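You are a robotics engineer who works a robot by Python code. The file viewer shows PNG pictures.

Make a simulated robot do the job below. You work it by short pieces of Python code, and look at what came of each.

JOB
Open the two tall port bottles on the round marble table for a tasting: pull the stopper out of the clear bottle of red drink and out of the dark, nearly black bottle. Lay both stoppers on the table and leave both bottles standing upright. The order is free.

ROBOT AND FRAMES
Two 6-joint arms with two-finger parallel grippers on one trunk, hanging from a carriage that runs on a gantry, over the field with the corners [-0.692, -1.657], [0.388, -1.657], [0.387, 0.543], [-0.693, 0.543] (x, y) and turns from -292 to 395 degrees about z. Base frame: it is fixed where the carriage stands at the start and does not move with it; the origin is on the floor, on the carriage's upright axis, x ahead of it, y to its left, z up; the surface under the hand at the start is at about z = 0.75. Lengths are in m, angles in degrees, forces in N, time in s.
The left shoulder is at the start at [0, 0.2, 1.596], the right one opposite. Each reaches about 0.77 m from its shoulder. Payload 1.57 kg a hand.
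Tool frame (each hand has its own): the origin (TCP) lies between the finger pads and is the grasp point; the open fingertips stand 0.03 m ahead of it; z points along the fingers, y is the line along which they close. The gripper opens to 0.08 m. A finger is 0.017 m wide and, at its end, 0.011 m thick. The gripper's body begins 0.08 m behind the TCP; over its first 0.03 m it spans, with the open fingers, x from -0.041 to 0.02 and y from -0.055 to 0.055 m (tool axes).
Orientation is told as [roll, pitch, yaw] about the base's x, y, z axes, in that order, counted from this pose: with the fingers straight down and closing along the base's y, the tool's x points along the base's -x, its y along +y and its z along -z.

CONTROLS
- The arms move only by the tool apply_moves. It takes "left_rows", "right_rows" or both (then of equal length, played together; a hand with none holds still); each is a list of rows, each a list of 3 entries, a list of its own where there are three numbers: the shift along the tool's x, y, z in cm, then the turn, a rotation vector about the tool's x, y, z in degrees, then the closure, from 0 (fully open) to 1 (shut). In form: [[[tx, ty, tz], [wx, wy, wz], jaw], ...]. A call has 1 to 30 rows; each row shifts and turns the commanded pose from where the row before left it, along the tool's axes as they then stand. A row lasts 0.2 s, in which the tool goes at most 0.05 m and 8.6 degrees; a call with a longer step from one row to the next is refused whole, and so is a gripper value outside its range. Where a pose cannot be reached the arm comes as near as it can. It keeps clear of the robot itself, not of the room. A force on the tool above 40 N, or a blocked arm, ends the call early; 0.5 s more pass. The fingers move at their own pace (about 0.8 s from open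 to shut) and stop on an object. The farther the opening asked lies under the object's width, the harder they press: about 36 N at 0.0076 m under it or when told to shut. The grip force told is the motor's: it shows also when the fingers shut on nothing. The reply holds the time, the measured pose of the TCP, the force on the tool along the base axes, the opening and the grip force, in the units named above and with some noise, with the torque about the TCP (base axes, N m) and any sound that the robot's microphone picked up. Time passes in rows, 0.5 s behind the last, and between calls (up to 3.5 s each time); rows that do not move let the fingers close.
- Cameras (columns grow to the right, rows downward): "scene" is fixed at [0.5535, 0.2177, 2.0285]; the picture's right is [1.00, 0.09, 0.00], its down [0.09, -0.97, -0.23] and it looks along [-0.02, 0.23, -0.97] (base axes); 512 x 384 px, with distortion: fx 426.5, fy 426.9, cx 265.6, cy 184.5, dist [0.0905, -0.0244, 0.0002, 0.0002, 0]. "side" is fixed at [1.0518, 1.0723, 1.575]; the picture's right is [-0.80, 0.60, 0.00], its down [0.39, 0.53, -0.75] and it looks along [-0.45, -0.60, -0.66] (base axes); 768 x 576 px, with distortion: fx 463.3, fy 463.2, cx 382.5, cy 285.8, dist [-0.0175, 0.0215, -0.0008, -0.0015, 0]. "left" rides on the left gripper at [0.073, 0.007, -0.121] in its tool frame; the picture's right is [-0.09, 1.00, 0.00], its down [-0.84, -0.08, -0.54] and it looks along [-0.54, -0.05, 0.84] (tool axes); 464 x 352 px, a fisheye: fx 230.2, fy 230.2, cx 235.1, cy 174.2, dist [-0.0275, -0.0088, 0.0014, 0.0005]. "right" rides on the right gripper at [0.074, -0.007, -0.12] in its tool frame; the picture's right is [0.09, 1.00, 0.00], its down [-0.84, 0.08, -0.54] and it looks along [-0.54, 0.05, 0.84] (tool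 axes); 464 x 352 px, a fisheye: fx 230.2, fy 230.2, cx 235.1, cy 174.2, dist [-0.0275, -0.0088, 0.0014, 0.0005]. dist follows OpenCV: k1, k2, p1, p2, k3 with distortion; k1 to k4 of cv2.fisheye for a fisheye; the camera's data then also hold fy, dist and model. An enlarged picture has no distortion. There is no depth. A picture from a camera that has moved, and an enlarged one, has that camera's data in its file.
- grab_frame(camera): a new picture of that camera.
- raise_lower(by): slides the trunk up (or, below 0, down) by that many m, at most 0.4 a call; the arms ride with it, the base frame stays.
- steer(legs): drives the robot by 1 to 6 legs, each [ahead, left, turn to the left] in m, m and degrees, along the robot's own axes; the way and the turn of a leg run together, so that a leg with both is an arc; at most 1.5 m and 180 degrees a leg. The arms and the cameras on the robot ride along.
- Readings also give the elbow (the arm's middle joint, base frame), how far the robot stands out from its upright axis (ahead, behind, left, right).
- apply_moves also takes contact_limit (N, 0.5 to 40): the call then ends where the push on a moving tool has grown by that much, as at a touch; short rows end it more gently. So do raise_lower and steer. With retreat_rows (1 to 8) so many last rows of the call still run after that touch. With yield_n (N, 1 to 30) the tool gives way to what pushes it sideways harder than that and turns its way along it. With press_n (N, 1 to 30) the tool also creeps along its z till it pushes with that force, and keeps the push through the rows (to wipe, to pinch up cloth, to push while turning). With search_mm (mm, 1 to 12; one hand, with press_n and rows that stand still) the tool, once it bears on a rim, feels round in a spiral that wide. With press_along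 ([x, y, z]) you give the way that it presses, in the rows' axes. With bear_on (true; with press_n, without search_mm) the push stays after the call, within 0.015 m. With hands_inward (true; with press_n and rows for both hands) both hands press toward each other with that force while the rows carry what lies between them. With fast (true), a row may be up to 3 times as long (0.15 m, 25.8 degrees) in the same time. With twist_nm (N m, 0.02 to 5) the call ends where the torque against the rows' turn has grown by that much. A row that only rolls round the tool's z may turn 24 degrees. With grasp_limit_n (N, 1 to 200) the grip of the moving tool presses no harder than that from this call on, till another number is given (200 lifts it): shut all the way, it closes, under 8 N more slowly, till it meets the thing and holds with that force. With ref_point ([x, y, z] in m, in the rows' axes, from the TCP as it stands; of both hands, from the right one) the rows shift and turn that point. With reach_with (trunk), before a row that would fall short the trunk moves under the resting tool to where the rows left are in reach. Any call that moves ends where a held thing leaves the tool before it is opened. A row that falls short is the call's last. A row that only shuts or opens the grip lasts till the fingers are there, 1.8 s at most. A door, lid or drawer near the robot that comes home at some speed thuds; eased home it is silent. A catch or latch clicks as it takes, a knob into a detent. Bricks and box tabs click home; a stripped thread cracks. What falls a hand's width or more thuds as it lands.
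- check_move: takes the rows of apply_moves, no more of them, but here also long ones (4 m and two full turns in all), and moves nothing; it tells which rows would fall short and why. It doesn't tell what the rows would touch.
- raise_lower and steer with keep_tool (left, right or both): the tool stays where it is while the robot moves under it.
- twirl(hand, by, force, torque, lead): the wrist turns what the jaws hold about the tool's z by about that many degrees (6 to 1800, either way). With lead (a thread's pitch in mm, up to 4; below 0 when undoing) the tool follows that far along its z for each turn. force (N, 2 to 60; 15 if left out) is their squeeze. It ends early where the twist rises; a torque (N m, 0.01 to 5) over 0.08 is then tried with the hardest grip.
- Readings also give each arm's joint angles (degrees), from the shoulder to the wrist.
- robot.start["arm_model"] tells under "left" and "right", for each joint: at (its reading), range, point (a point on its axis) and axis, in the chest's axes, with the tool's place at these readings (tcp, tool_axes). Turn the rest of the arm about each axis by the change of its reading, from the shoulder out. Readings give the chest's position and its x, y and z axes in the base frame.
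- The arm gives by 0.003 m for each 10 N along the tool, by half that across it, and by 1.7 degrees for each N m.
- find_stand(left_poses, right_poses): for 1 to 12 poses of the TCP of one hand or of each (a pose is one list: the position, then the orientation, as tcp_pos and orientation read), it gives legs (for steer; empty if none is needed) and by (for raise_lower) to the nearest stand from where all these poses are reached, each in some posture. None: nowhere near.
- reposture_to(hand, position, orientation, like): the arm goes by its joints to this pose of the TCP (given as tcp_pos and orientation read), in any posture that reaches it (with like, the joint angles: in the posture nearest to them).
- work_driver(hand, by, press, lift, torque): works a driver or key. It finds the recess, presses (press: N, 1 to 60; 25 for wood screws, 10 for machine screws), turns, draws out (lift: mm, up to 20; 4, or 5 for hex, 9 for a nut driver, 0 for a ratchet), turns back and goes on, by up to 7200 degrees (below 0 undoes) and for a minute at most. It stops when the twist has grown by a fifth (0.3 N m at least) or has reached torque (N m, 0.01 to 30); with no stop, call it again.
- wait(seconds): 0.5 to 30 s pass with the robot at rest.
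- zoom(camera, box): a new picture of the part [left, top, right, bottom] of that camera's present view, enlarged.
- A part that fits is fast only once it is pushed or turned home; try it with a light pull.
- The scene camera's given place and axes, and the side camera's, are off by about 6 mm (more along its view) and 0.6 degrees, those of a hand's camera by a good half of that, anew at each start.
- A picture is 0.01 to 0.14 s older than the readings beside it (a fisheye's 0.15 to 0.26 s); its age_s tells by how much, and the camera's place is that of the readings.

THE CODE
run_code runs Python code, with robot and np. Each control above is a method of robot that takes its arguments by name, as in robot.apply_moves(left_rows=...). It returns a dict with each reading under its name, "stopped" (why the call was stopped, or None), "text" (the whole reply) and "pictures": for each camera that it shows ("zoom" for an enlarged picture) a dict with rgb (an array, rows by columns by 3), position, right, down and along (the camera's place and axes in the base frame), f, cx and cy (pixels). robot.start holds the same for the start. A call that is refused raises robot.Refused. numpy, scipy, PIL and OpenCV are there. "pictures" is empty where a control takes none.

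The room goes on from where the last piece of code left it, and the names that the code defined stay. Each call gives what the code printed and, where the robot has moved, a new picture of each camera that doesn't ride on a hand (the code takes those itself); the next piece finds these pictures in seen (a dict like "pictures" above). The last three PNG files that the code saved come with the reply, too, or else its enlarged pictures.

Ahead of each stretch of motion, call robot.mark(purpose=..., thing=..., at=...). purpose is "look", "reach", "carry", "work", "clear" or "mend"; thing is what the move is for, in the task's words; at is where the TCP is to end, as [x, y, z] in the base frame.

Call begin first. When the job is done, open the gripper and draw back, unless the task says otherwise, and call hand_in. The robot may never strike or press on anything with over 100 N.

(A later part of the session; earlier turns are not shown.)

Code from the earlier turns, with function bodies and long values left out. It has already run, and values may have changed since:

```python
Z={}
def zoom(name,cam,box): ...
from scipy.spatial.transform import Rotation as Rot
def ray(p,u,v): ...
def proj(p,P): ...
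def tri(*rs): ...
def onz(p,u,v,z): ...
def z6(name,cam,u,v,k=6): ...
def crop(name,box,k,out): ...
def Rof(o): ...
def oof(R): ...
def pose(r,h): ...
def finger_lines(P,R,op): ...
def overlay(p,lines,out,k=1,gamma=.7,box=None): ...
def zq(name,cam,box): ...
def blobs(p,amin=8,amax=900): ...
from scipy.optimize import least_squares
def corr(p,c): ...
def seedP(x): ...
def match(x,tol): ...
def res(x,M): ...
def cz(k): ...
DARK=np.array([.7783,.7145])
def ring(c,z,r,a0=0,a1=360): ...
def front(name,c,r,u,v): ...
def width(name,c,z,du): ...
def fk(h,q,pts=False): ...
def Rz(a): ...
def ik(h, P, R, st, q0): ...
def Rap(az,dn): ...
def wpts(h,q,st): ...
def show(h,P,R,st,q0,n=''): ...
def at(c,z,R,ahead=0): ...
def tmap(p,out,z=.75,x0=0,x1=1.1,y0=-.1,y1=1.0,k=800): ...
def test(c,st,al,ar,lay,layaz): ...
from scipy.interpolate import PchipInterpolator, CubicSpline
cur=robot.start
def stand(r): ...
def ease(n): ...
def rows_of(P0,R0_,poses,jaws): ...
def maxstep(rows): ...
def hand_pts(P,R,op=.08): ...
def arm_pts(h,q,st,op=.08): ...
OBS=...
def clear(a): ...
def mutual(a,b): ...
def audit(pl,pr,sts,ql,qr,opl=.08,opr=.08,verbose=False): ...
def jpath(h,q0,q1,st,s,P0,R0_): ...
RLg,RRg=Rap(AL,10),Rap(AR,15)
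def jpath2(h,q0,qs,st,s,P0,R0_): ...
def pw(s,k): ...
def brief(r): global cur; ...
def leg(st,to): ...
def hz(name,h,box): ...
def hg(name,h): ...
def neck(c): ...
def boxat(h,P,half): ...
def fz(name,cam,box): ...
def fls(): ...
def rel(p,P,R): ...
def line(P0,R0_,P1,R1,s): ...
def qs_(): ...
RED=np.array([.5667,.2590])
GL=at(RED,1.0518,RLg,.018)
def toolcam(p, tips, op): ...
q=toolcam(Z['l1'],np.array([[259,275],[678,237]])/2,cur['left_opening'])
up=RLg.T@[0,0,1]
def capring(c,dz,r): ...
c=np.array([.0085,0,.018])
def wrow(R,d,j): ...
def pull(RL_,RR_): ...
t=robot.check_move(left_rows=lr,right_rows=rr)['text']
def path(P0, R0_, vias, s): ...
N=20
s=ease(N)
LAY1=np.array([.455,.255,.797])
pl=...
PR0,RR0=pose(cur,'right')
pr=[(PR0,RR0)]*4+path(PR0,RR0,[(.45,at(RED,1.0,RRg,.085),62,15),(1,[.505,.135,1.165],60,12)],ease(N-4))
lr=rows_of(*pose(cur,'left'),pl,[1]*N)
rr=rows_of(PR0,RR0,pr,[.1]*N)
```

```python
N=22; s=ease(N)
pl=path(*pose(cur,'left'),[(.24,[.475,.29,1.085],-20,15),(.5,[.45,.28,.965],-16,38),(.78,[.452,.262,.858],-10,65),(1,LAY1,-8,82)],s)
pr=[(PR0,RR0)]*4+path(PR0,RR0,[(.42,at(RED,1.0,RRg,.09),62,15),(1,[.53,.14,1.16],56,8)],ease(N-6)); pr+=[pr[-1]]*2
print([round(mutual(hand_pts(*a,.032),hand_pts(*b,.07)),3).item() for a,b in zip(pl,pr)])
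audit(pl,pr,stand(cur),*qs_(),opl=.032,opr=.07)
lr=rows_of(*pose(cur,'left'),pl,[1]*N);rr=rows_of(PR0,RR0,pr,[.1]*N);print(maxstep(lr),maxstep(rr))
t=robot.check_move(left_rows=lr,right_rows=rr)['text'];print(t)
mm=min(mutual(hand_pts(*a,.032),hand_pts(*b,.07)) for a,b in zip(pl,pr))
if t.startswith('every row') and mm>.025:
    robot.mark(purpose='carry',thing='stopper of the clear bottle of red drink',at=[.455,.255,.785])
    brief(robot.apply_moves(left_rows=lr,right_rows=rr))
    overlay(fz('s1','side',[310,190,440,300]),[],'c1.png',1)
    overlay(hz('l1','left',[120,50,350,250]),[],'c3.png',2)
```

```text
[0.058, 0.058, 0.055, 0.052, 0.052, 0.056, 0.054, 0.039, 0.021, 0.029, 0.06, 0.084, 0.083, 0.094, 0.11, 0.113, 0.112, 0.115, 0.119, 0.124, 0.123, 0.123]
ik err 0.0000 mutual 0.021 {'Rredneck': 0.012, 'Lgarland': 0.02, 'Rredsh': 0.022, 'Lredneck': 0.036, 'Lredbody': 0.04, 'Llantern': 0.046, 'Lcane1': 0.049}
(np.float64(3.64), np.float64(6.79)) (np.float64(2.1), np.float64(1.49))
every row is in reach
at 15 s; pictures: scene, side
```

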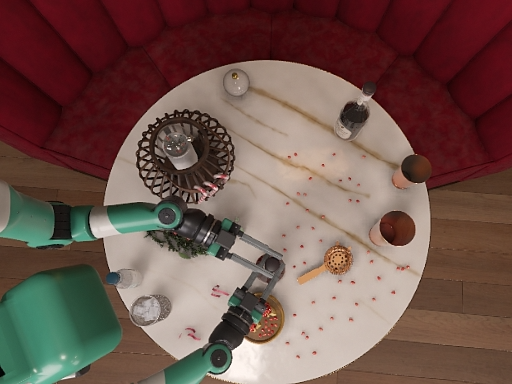

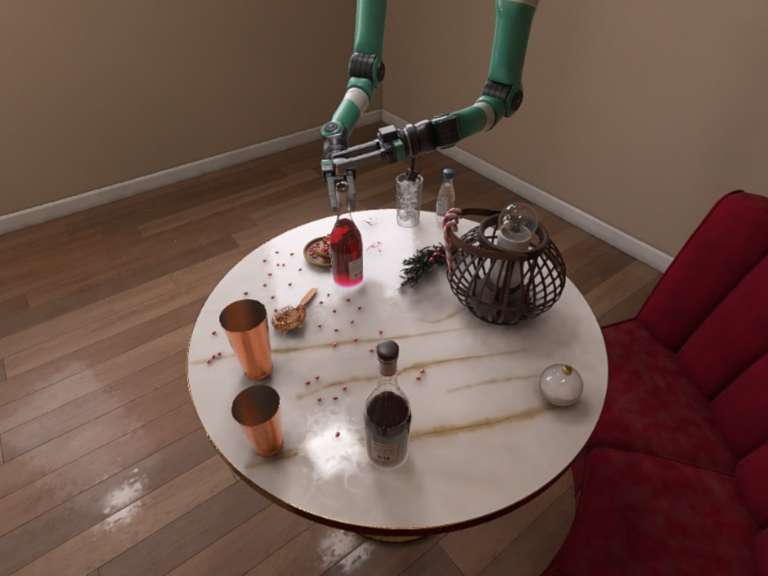

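```python
N=23; s=ease(N)
pl=path(*pose(cur,'left'),[(.30,[.472,.29,1.085],-20,15),(.56,[.45,.28,.965],-16,38),(.81,[.452,.262,.858],-10,65),(1,LAY1,-8,82)],s)
pr=[(PR0,RR0)]*4+path(PR0,RR0,[(.40,at(RED,1.0,RRg,.095),62,15),(1,[.53,.14,1.16],56,8)],ease(15)); pr+=[pr[-1]]*(N-19)
print([round(mutual(hand_pts(*a,.032),hand_pts(*b,.07)),3).item() for a,b in zip(pl,pr)])
audit(pl,pr,stand(cur),*qs_(),opl=.032,opr=.07)
lr=rows_of(*pose(cur,'left'),pl,[1]*N);rr=rows_of(PR0,RR0,pr,[.1]*N);print(maxstep(lr),maxstep(rr))
t=robot.check_move(left_rows=lr,right_rows=rr)['text'];print(t)
mm=min(mutual(hand_pts(*a,.032),hand_pts(*b,.07)) for a,b in zip(pl,pr))
if t.startswith('every row') and mm>.025:
    robot.mark(purpose='carry',thing='stopper of the clear bottle of red drink',at=[.455,.255,.785])
    brief(robot.apply_moves(left_rows=lr,right_rows=rr))
    overlay(fz('s1','side',[310,190,440,300]),[],'c1.png',1)
    overlay(hz('l1','left',[120,50,350,250]),[],'c3.png',2)
```

```text
[0.059, 0.058, 0.056, 0.054, 0.057, 0.062, 0.063, 0.058, 0.047, 0.029, 0.037, 0.074, 0.099, 0.105, 0.121, 0.136, 0.134, 0.131, 0.13, 0.126, 0.124, 0.123, 0.123]
ik err 0.0000 mutual 0.029 {'Rredneck': 0.012, 'Lgarland': 0.02, 'Rredsh': 0.022, 'Lredneck': 0.036, 'Lredbody': 0.04, 'Llantern': 0.046, 'Lcane1': 0.05}
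(np.float64(3.47), np.float64(6.78)) (np.float64(2.14), np.float64(1.55))
every row is in reach
t 20.1 stopped None stand [ 0.1716  0.1107  1.4614 12.8495]
  left [0.4531, 0.2578, 0.7971] [0.0, -8.1, -8.0] F [0.2, 0.6, -0.6] T [0.01, 0.01, -0.01] open 0.0315 grip 35.7 q [-21.3, 18.4, 0.0, 35.6, -0.1, -45.8, 0.5]
  right [0.5316, 0.141, 1.1597] [1.1, -81.6, 55.2] F [1.0, -0.1, 0.8] T [-0.02, 0.04, -0.03] open 0.0716 grip 0.0 q [1.1, -13.7, 0.0, 120.2, 63.9, -50.6, -60.3]
["left joints allow a turn about the tool's z of: [170.0, -170.0]", "right joints allow a turn about the tool's z of: [230.0, -110.0]"]
at 20 s; pictures: scene, side, c1.png, c3.png
```

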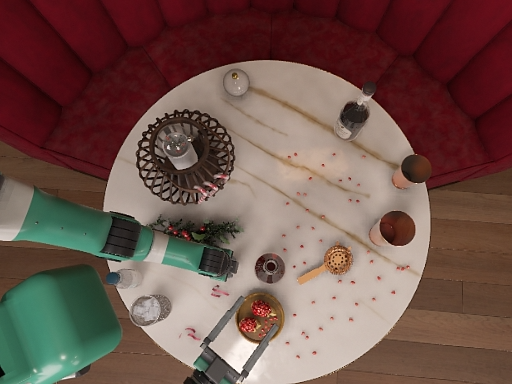

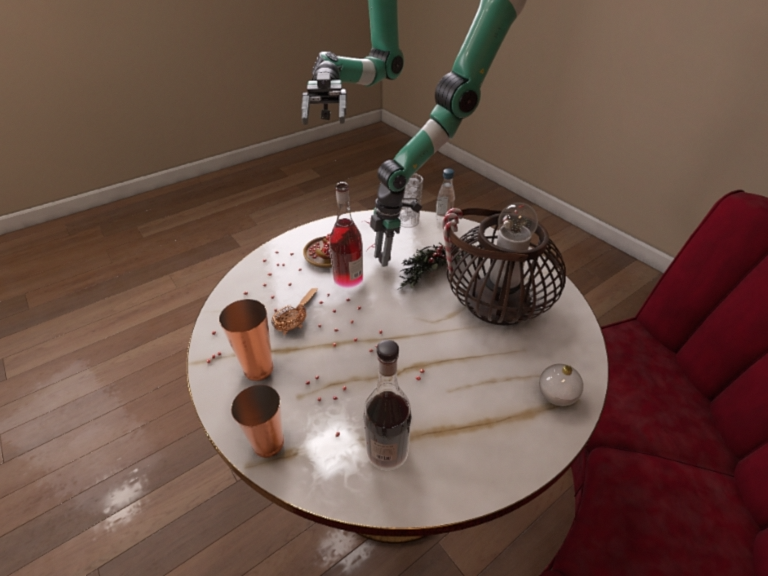

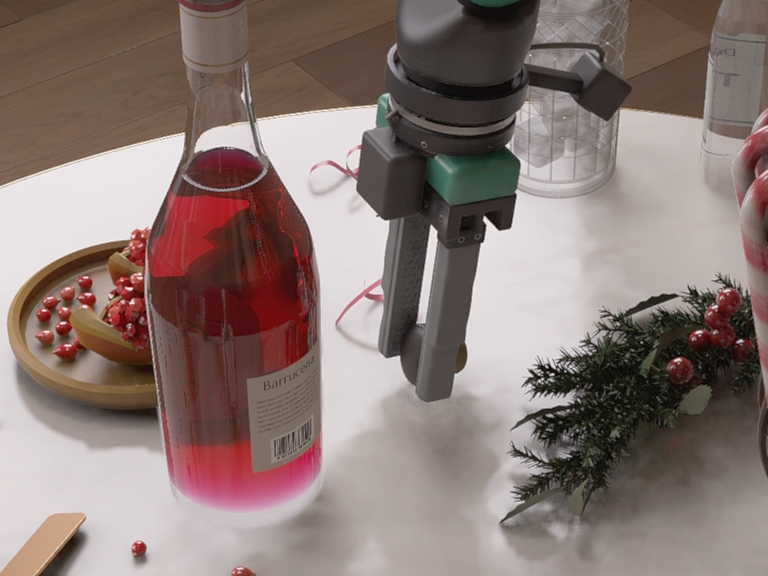

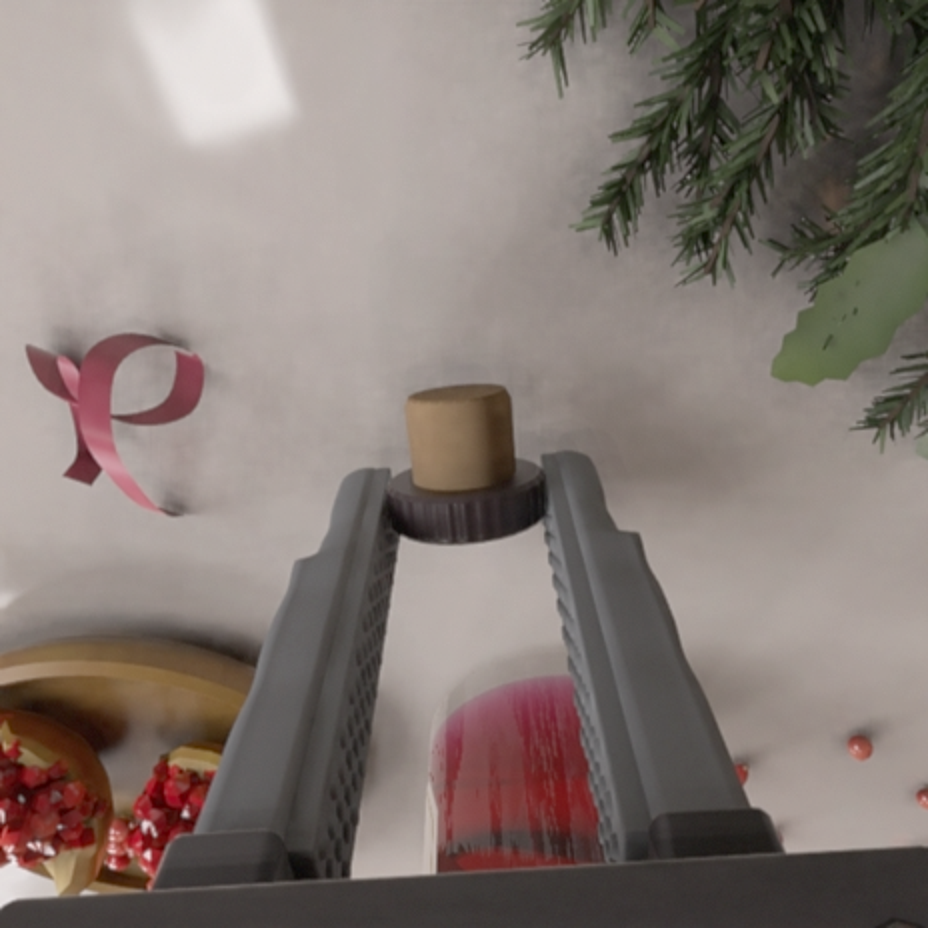

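```python
P,R=pose(cur,'left')
rows=[wrow(R,[0,0,-d],1.0) for d in [.004,.003,.002,.0015,.0015,.0015,.0015,.0015]]
brief(robot.apply_moves(left_rows=rows,contact_limit=2.5))
overlay(fz('s1','side',[325,215,453,311]),[],'c1.png',1)
```

```text
t 21.6 stopped stopped in row 5 (left hand): the force on the tool changed by as much as was asked; the commanded pose now lies on the row's line, as far along as the tool got stand [ 0.1716  0.1107  1.4613 12.8439]
  left [0.4529, 0.2572, 0.787] [-0.1, -8.1, -8.0] F [-1.0, 0.3, 1.4] T [-0.01, 0.0, 0.02] open 0.0315 grip 35.8 q [-21.3, 23.2, 0.0, 23.4, 0.0, -38.4, 0.4]
  right [0.5316, 0.141, 1.1596] [1.1, -81.6, 55.2] F [0.4, -0.8, 1.0] T [0.01, 0.03, 0.01] open 0.0716 grip 0.0 q [1.1, -13.7, 0.0, 120.2, 63.9, -50.7, -60.3]
["left joints allow a turn about the tool's z of: [170.0, -170.0]", "stopped in row 5 (left hand): the force on the tool changed by as much as was asked; the commanded pose now lies on the row's line, as far along as the tool got"]
at 22 s; pictures: scene, side, c1.png
```

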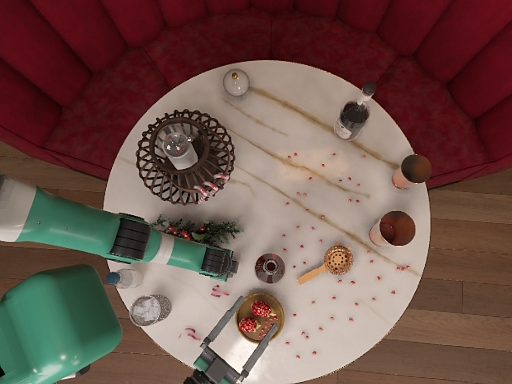

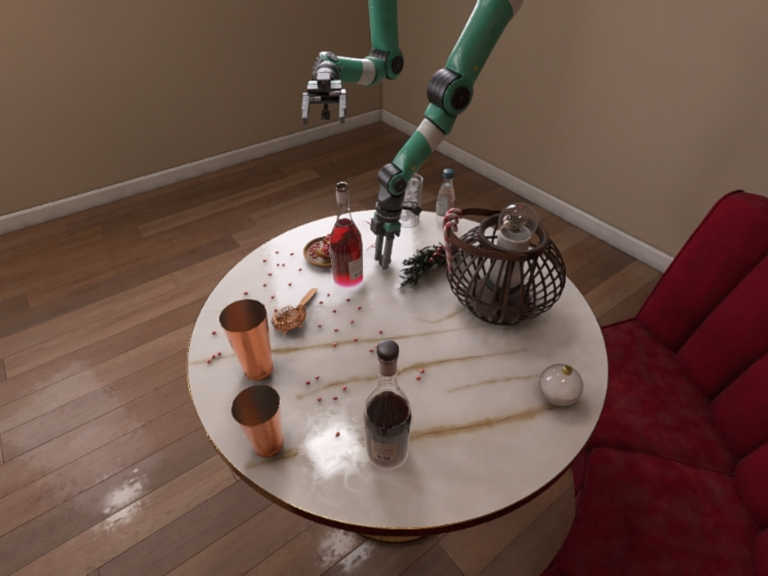

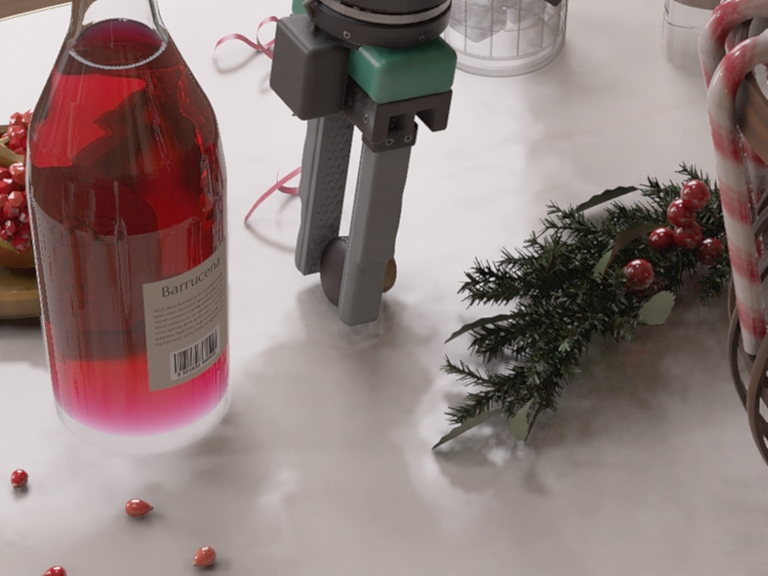

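```python
P,R=pose(cur,'left')
N=18; s=ease(N)
UP=np.array([.505,.295,1.135])
pl=[(P,R)]*4+path(P,R,[(.2,[.452,.26,.845],-9,69),(.48,[.452,.278,.96],-15,40),(.76,[.472,.292,1.075],-21,16),(1,UP,-24,8)],s)
jl=[.6,.52,.42,.36]+[.34]*3+list(np.linspace(.34,.25,N-3))
pr=[pose(cur,'right')]*len(pl)
ql,qr=audit(pl,pr,stand(cur),*qs_(),opl=.06,opr=.072)
lr=rows_of(P,R,pl,jl);print(maxstep(lr),ql)
t=robot.check_move(left_rows=lr)['text'];print(t)
ST2=np.array([.375,.525,1.4613,20.]); st=stand(cur)
def drive_audit(ql,qr,a,b):
    w={}
    for u in np.linspace(0,1,25):
        S_=a+(b-a)*u
        for h,q_ in(('left',ql),('right',qr)):
            for k,v in clear(arm_pts(h,q_,S_)).items(): w[h[0]+k]=min(w.get(h[0]+k,9),v)
    print('drive',{k:round(float(v),3) for k,v in sorted(w.items(),key=lambda x:x[1])[:6]})
drive_audit(ql,qr,st,ST2)
if t.startswith('every row') and maxstep(lr)[1]<8.6:
    robot.mark(purpose='clear',thing='stopper of the clear bottle of red drink',at=[float(v) for v in UP])
    brief(robot.apply_moves(left_rows=lr))
    overlay(fz('s1','side',[315,170,463,300]),[],'c1.png',1)
```

```text
ik err 0.0000 mutual 0.051 {'Lgarland': 0.006, 'Lredbody': 0.043, 'Llantern': 0.046, 'Lcane1': 0.046, 'Lplate': 0.055, 'Lredsh': 0.056, 'Lredneck': 0.058}
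(np.float64(3.51), np.float64(8.82)) [ 11.8935 -14.8881   0.     114.4935  71.6952 -51.6301 -70.9593]
every row is in reach
drive {'rredneck': 0.017, 'lcane2': 0.041, 'lcane3': 0.041, 'lcane1': 0.041, 'lglobe': 0.05, 'lredneck': 0.073}
at 22 s; pictures: scene, side
```

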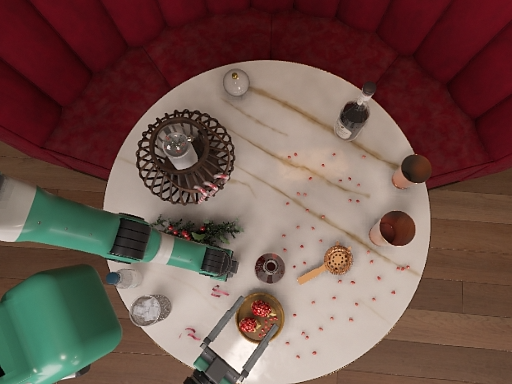

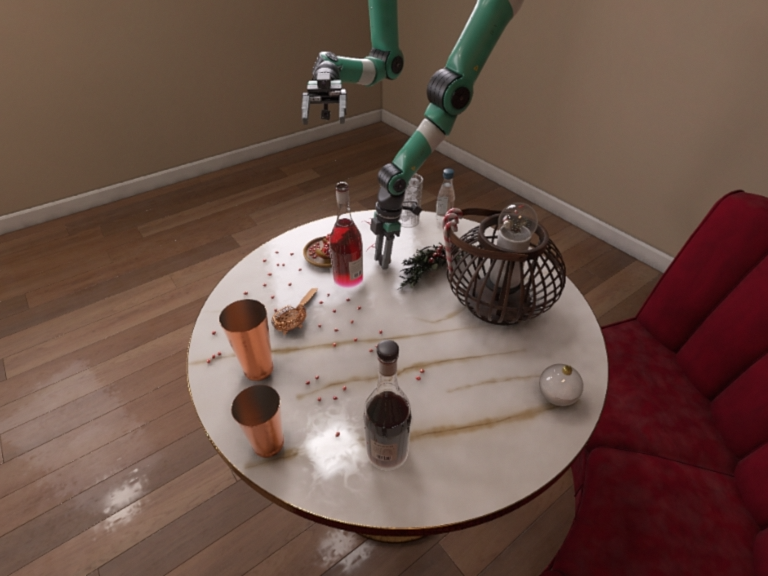

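```python
OBS['redneck']=(*RED,.017,1.043)
N=20; s=ease(N)
pl=[(P,R)]*4+path(P,R,[(.2,[.452,.26,.845],-9,69),(.48,[.452,.278,.96],-15,40),(.76,[.472,.292,1.075],-21,16),(1,UP,-24,8)],s)
jl=[.6,.52,.44,.40]+[.38]*4+list(np.linspace(.38,.25,N-4))
lr=rows_of(P,R,pl,jl);print(maxstep(lr))
t=robot.check_move(left_rows=lr)['text'];print(t)
if t.startswith('every row') and maxstep(lr)[1]<8.6:
    robot.mark(purpose='clear',thing='stopper of the clear bottle of red drink',at=[float(v) for v in UP])
    brief(robot.apply_moves(left_rows=lr))
    overlay(fz('s1','side',[315,170,463,300]),[],'c1.png',1)
    drive_audit(*qs_(),stand(cur),ST2)
```

```text
(np.float64(3.16), np.float64(7.93))
every row is in reach
t 27.6 stopped None stand [ 0.1716  0.1107  1.4613 12.8495]
  left [0.5057, 0.2917, 1.1352] [0.7, -81.5, -24.4] F [0.3, 0.9, 0.3] T [0.01, -0.01, 0.0] open 0.0597 grip 0.1 q [10.8, -15.2, 0.0, 115.4, 70.1, -50.8, -69.4]
  right [0.5315, 0.141, 1.1597] [1.1, -81.6, 55.2] F [-0.5, -0.5, -0.3] T [-0.02, 0.01, 0.01] open 0.0716 grip 0.0 q [1.1, -13.7, 0.0, 120.2, 63.9, -50.7, -60.3]
["left joints allow a turn about the tool's z of: [100.0, -240.0]"]
drive {'rredneck': 0.03, 'lcane2': 0.043, 'lcane3': 0.043, 'lcane1': 0.043, 'lglobe': 0.051, 'llantern': 0.078}
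at 28 s; pictures: scene, side, c1.png
```

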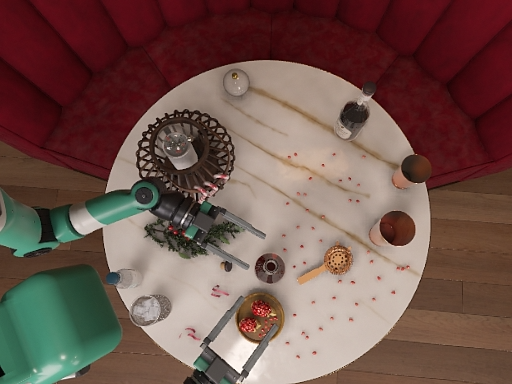

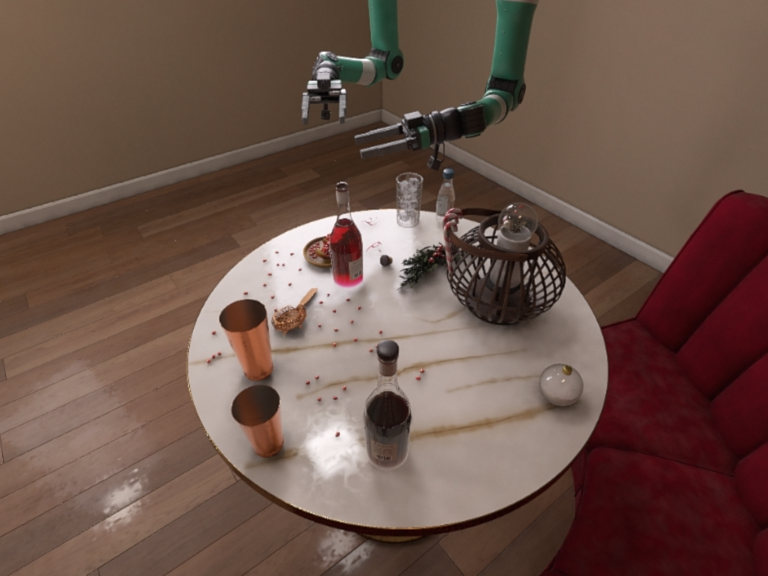

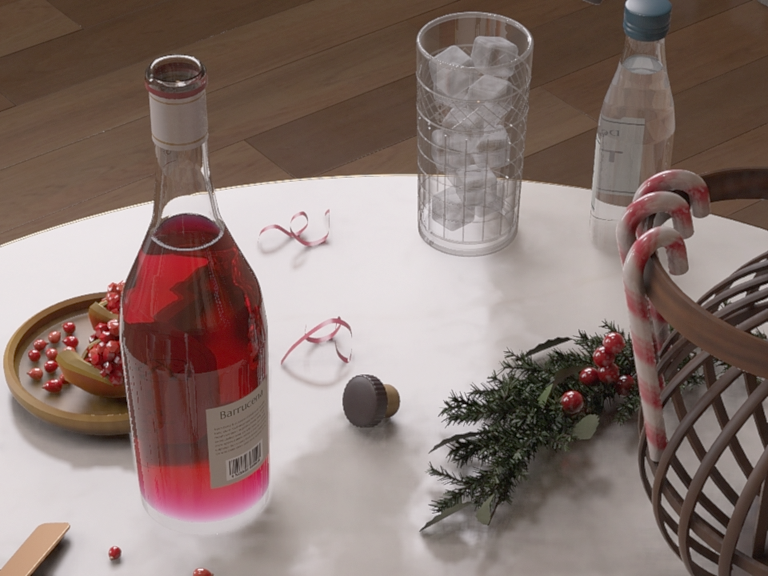

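```python
AL2,AR2=-19,65
RL2,RR2=Rap(AL2,10),Rap(AR2,15)
robot.mark(purpose='reach',thing='dark bottle',at=[float(v) for v in at(DARK,.998,RR2,.008)])
brief(robot.steer(legs=[leg(stand(cur),ST2)]))
for h,o in(('left','c1.png'),('right','c2.png')):
    try:
        p=hz(h+'_a',h,boxat(h,np.r_[DARK,1.035],50)); overlay(p,neck(DARK),o,2)
    except Exception as e: print(e)
overlay(fz('s1','side',[280,230,520,410]),fls()+neck(DARK),'c3.png',2)
```

```text
t 30.5 stopped None stand [ 0.3771  0.5222  1.4622 20.0477]
  left [0.6844, 0.7443, 1.1351] [0.7, -81.4, -17.2] F [-0.6, 0.1, -0.9] T [0.04, 0.01, -0.01] open 0.0597 grip 0.0 q [10.8, -15.1, 0.0, 115.4, 70.1, -50.8, -69.4]
  right [0.7296, 0.5991, 1.1608] [1.2, -81.7, 62.3] F [0.1, 0.8, -0.1] T [-0.01, 0.0, 0.03] open 0.0716 grip 0.0 q [1.1, -13.7, 0.0, 120.2, 63.9, -50.7, -60.3]
[]
at 31 s; pictures: scene, side, c1.png, c2.png, c3.png
```

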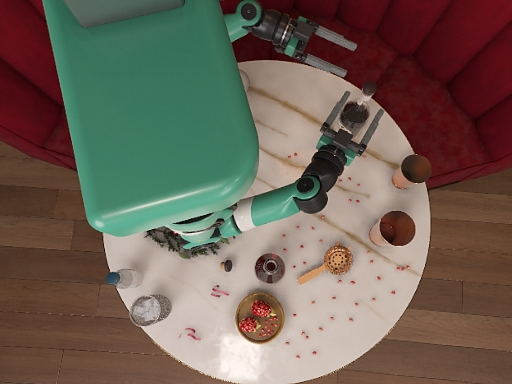

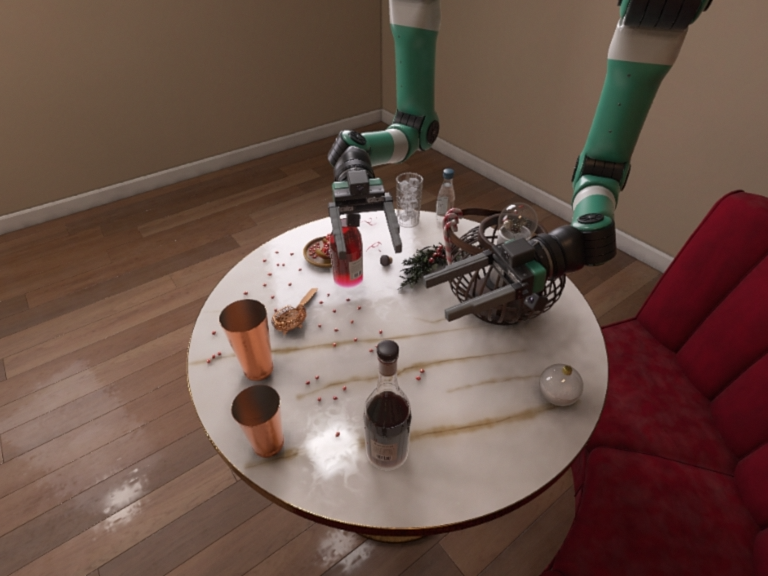

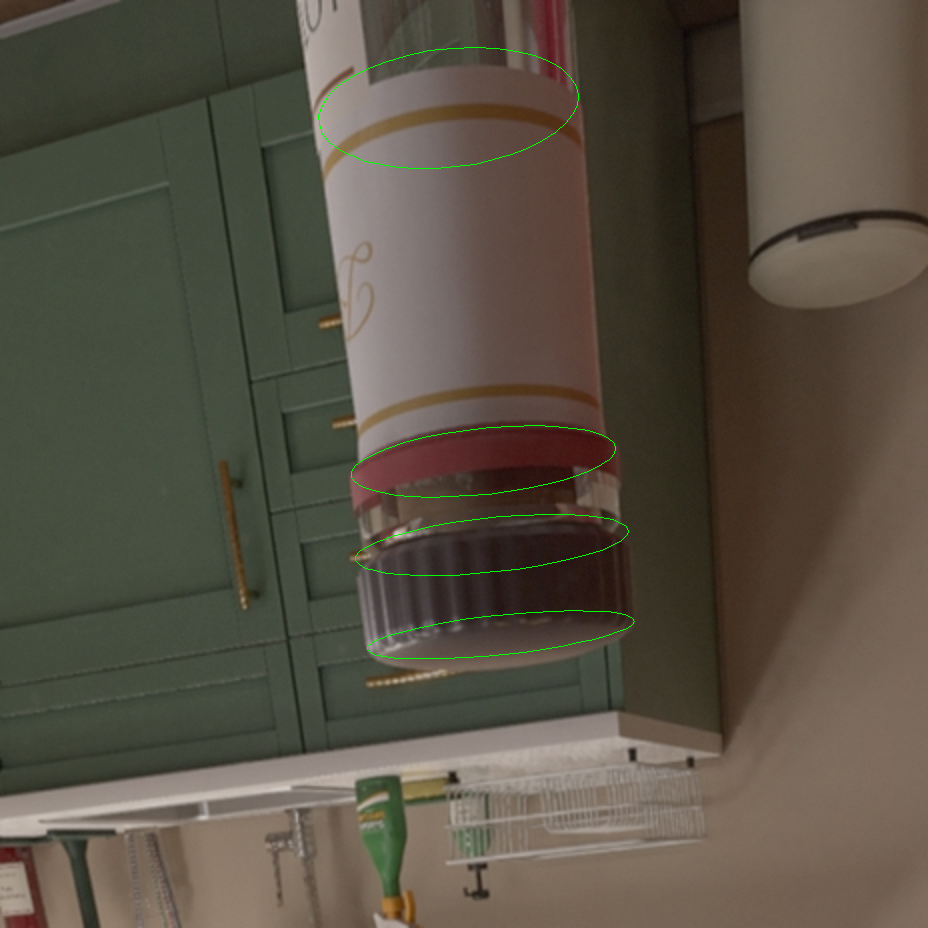

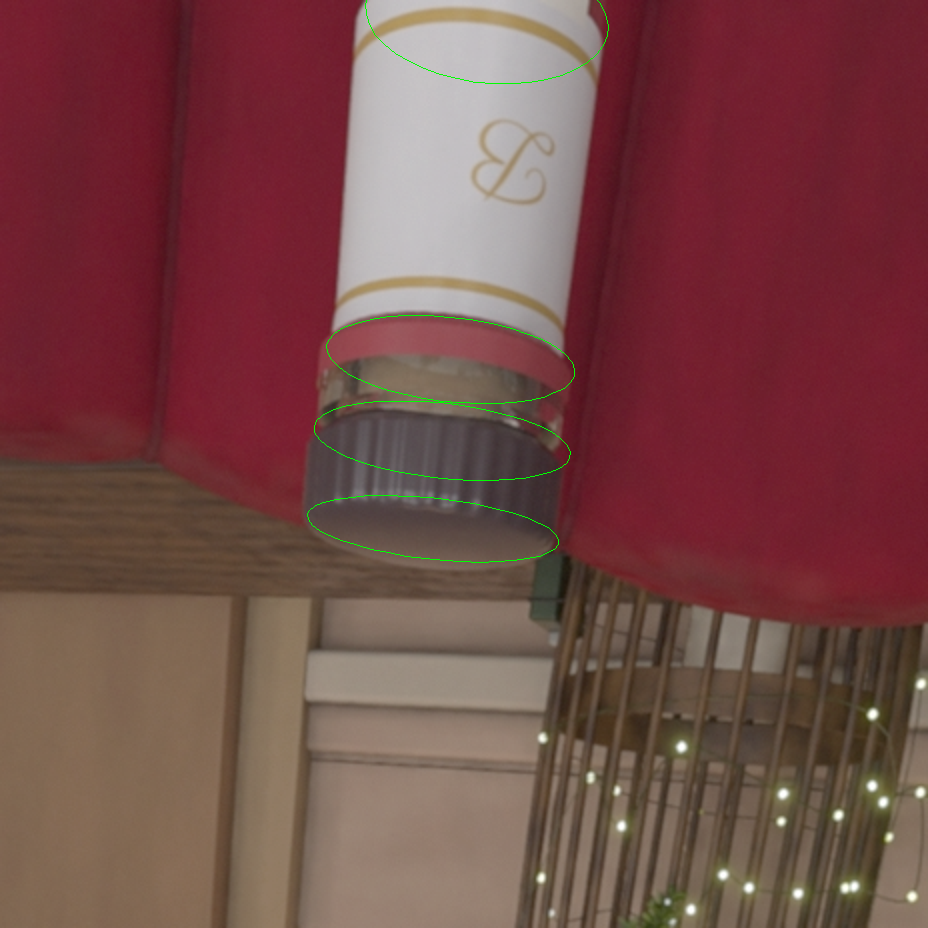

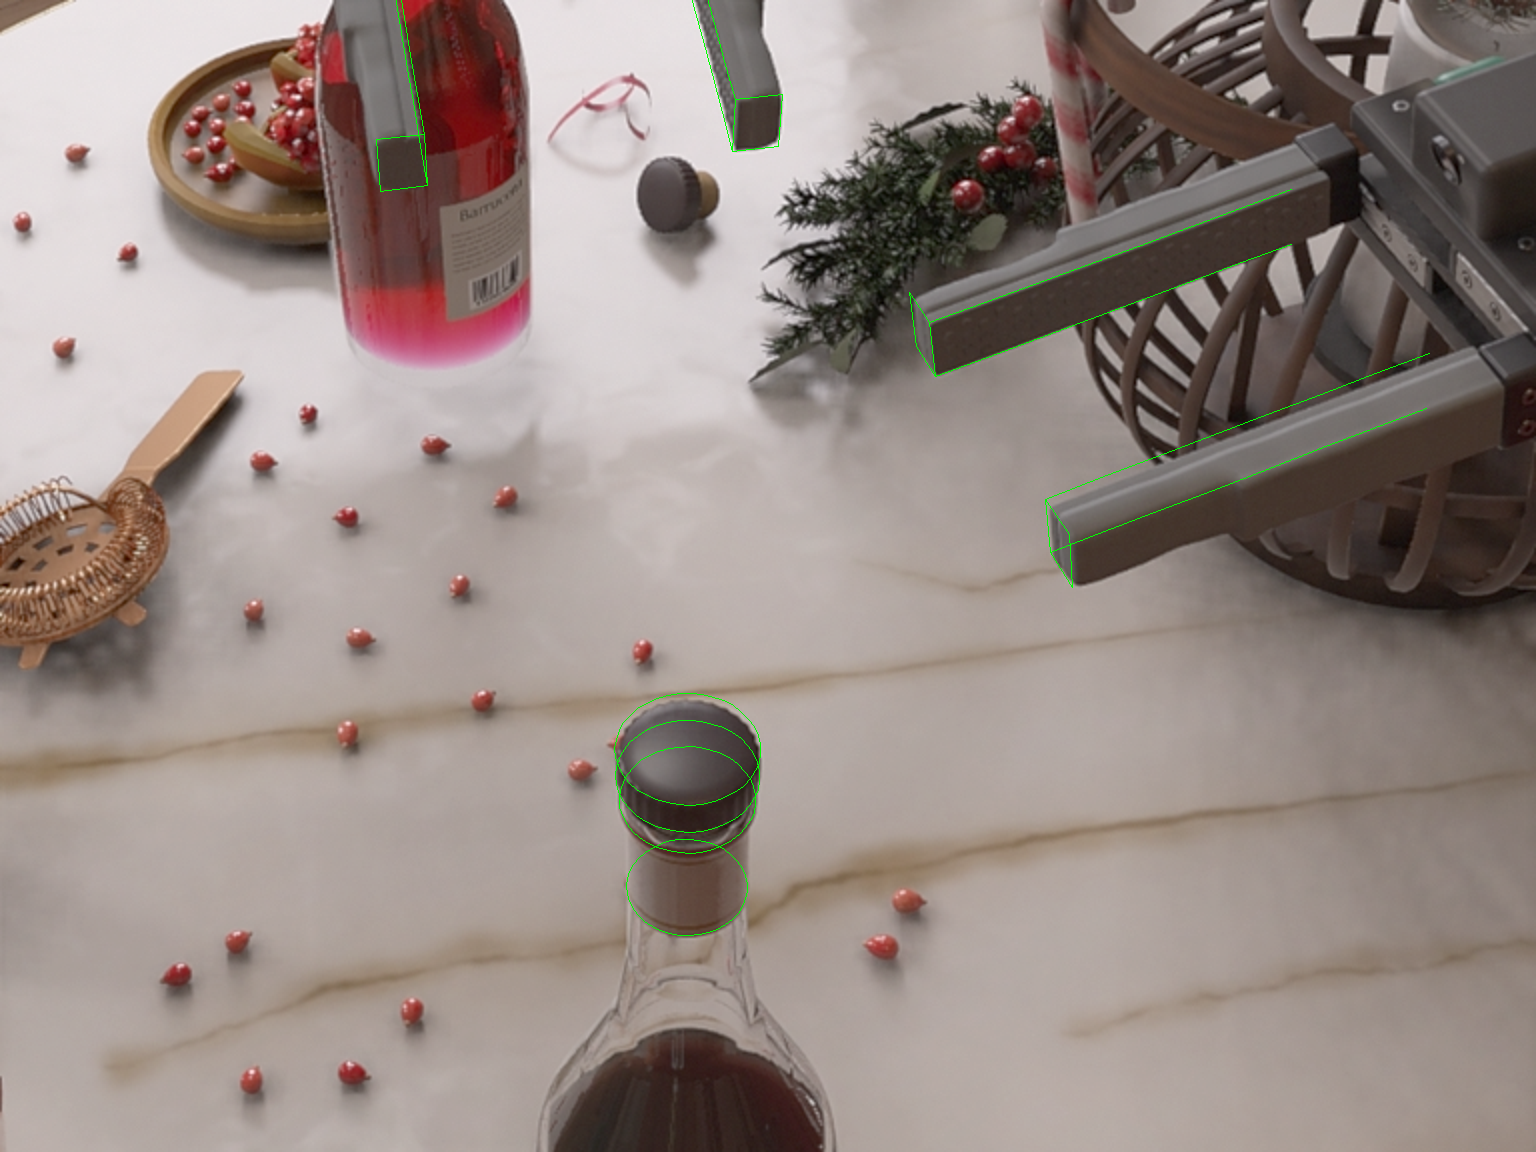

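```python
DARK=np.array([.7786,.7144])
GL=at(DARK,1.0518,RL2,.018); GR=at(DARK,.998,RR2,.008)
N=13; s=ease(N)
pr=path(*pose(cur,'right'),[(.42,at(DARK,1.018,RR2,.105),64,13),(.64,at(DARK,.999,RR2,.07),AR2,15),(1,GR,AR2,15)],s)
pl=path(*pose(cur,'left'),[(.42,at(DARK,1.075,RL2,.088),-18,9.5),(.68,at(DARK,1.053,RL2,.06),AL2,10),(1,GL,AL2,10)],s)
pl+=[pl[-1]]*2; pr+=[pr[-1]]*2
jl=list(.25+.13*s**2)+[.38,.38]; jr=list(.1+.3*s**4)+[.45,1]
audit(pl,pr,stand(cur),*qs_(),opl=.055,opr=.06)
lr=rows_of(*pose(cur,'left'),pl,jl);rr=rows_of(*pose(cur,'right'),pr,jr);print(maxstep(lr),maxstep(rr))
mm=min(mutual(hand_pts(*a,.08*(1-j)),hand_pts(*b,.08*(1-min(k,.6)))) for a,b,j,k in zip(pl,pr,jl,jr));print(mm)
t=robot.check_move(left_rows=lr,right_rows=rr)['text'];print(t)
if t.startswith('every row') and mm>.015:
    robot.mark(purpose='reach',thing='neck and stopper of the dark bottle',at=[float(v) for v in GR])
    brief(robot.apply_moves(left_rows=lr,right_rows=rr))
    overlay(fz('s1','side',[325,305,475,420]),[],'c1.png',1)
    overlay(fz('t1','scene',[320,60,406,125]),[],'c2.png',2)
    overlay(hz('l1','left',[160,100,310,250]),[],'c3.png',2)
```

```text
ik err 0.0000 mutual 0.026 {'Ldarkneck': 0.006, 'Rdarkneck': 0.008, 'Rdarksh': 0.02, 'Rdarkbody': 0.043, 'Rredneck': 0.074, 'Ldarksh': 0.075, 'Lglobe': 0.098}
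(np.float64(1.7), np.float64(0.61)) (np.float64(2.53), np.float64(1.41))
0.02311952635654962
every row is in reach
t 34.5 stopped None stand [ 0.3768  0.5235  1.4605 20.0477]
  left [0.7619, 0.7201, 1.0552] [1.2, -80.2, -20.2] F [0.3, 0.0, 0.1] T [0.0, -0.03, -0.01] open 0.0499 grip 0.1 q [-1.6, -0.9, 0.0, 83.3, 83.8, -37.0, -89.8]
  right [0.7758, 0.7064, 0.9999] [0.1, -75.0, 64.9] F [0.9, -0.1, 0.2] T [-0.06, 0.01, -0.1] open 0.0313 grip 35.8 q [-16.0, 9.6, 0.0, 61.0, 94.6, -28.0, -103.3]
["left joints allow a turn about the tool's z of: [80.0, -260.0]", "right joints allow a turn about the tool's z of: [270.0, -70.0]"]
at 35 s; pictures: scene, side, c1.png, c2.png, c3.png
```

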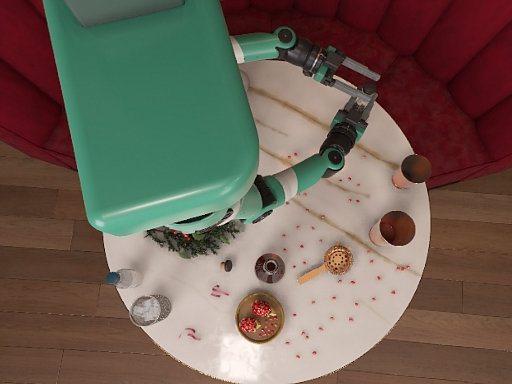

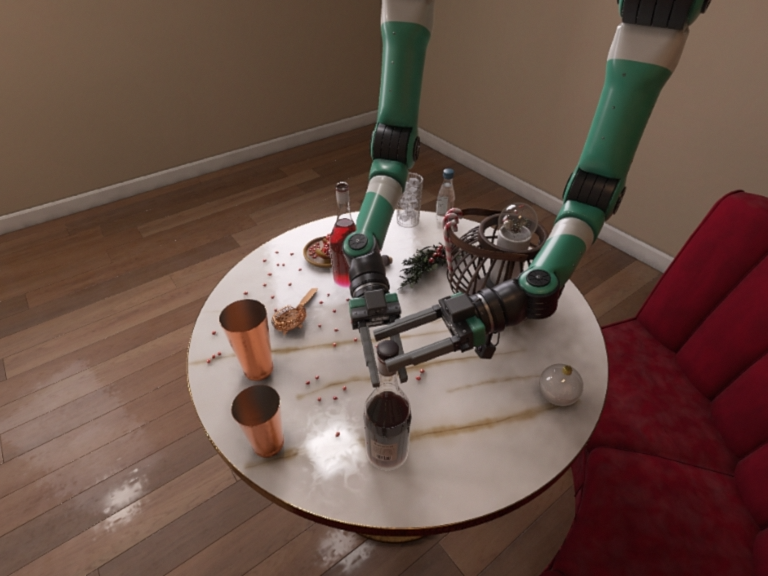

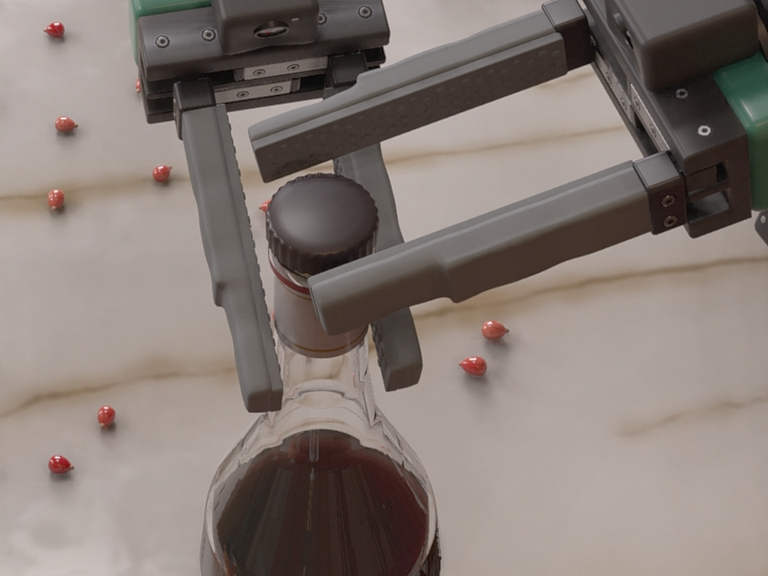

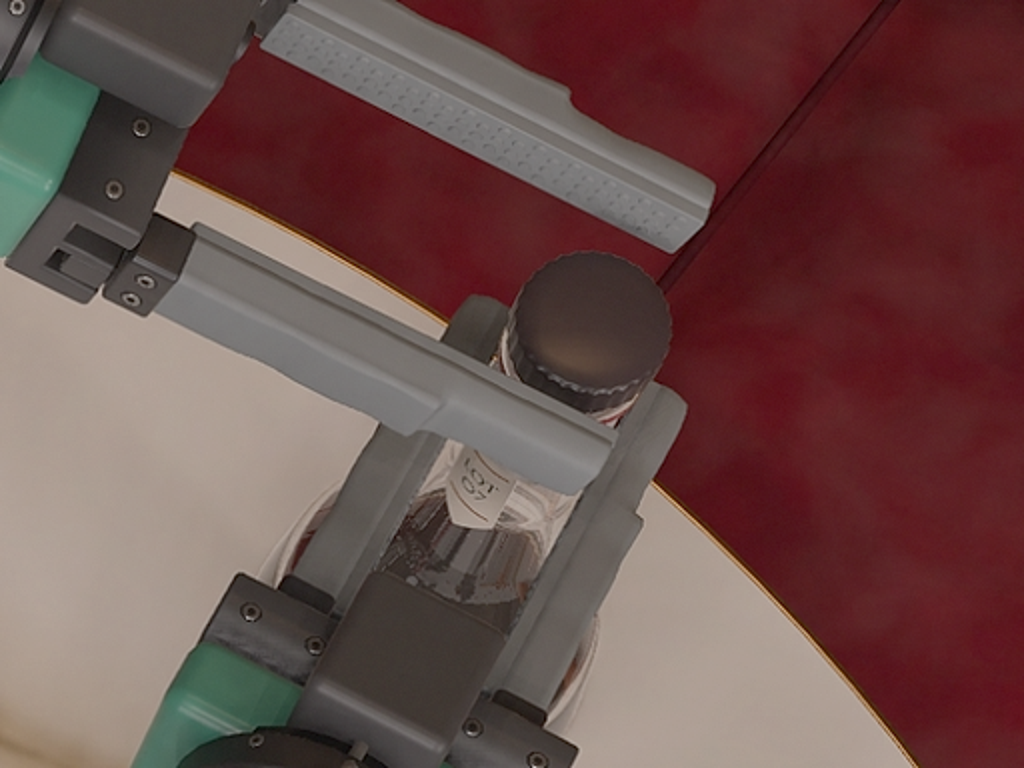

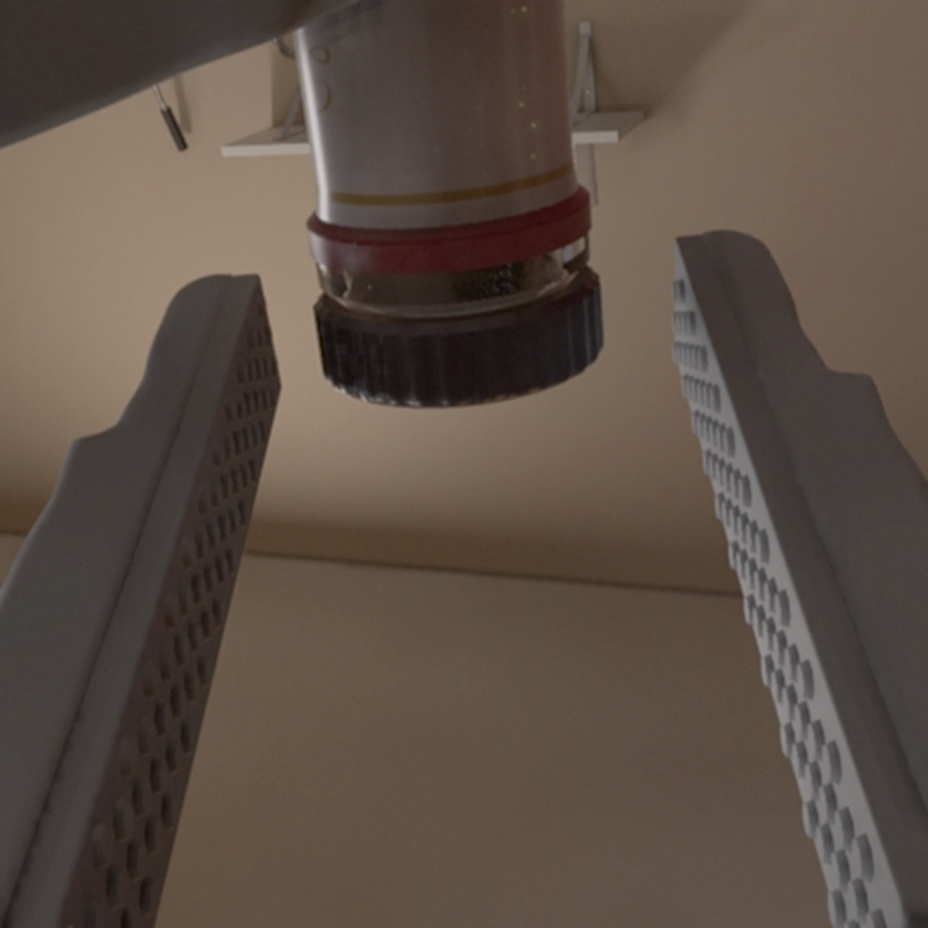

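```python
lr,rr=pull(pose(cur,'left')[1],pose(cur,'right')[1])
lr=[[[0,-.1,0],[0,0,0],.45]]+lr; rr=[[[0,0,0],[0,0,0],1.0]]+rr
t=robot.check_move(left_rows=lr,right_rows=rr)['text'];print(t)
if t.startswith('every row'):
    robot.mark(purpose='work',thing='stopper of the dark bottle',at=[float(v) for v in GL+[0,0,.05]])
    brief(robot.apply_moves(left_rows=lr,right_rows=rr))
    overlay(fz('s1','side',[290,290,490,480]),[],'c1.png',1)
    overlay(hz('l1','left',[140,40,330,230]),[],'c3.png',2)
```

```text
every row is in reach
t 38.3 stopped None stand [ 0.3768  0.5235  1.4605 20.0477]
  left [0.7624, 0.7201, 1.1044] [1.4, -80.2, -20.3] F [0.9, 0.3, -0.1] T [0.0, 0.01, 0.0] open 0.0318 grip 35.9 q [-1.5, -2.6, 0.0, 97.3, 68.6, -40.1, -70.5]
  right [0.7759, 0.7064, 0.9999] [0.2, -75.2, 64.9] F [-2.0, 0.7, 2.5] T [0.11, -0.02, 0.0] open 0.0313 grip 36.2 q [-15.9, 9.7, 0.0, 60.7, 95.4, -28.1, -104.1]
["left joints allow a turn about the tool's z of: [100.0, -240.0]", "right joints allow a turn about the tool's z of: [270.0, -70.0]", 'heard: pop']
at 38 s; pictures: scene, side, c1.png, c3.png
```

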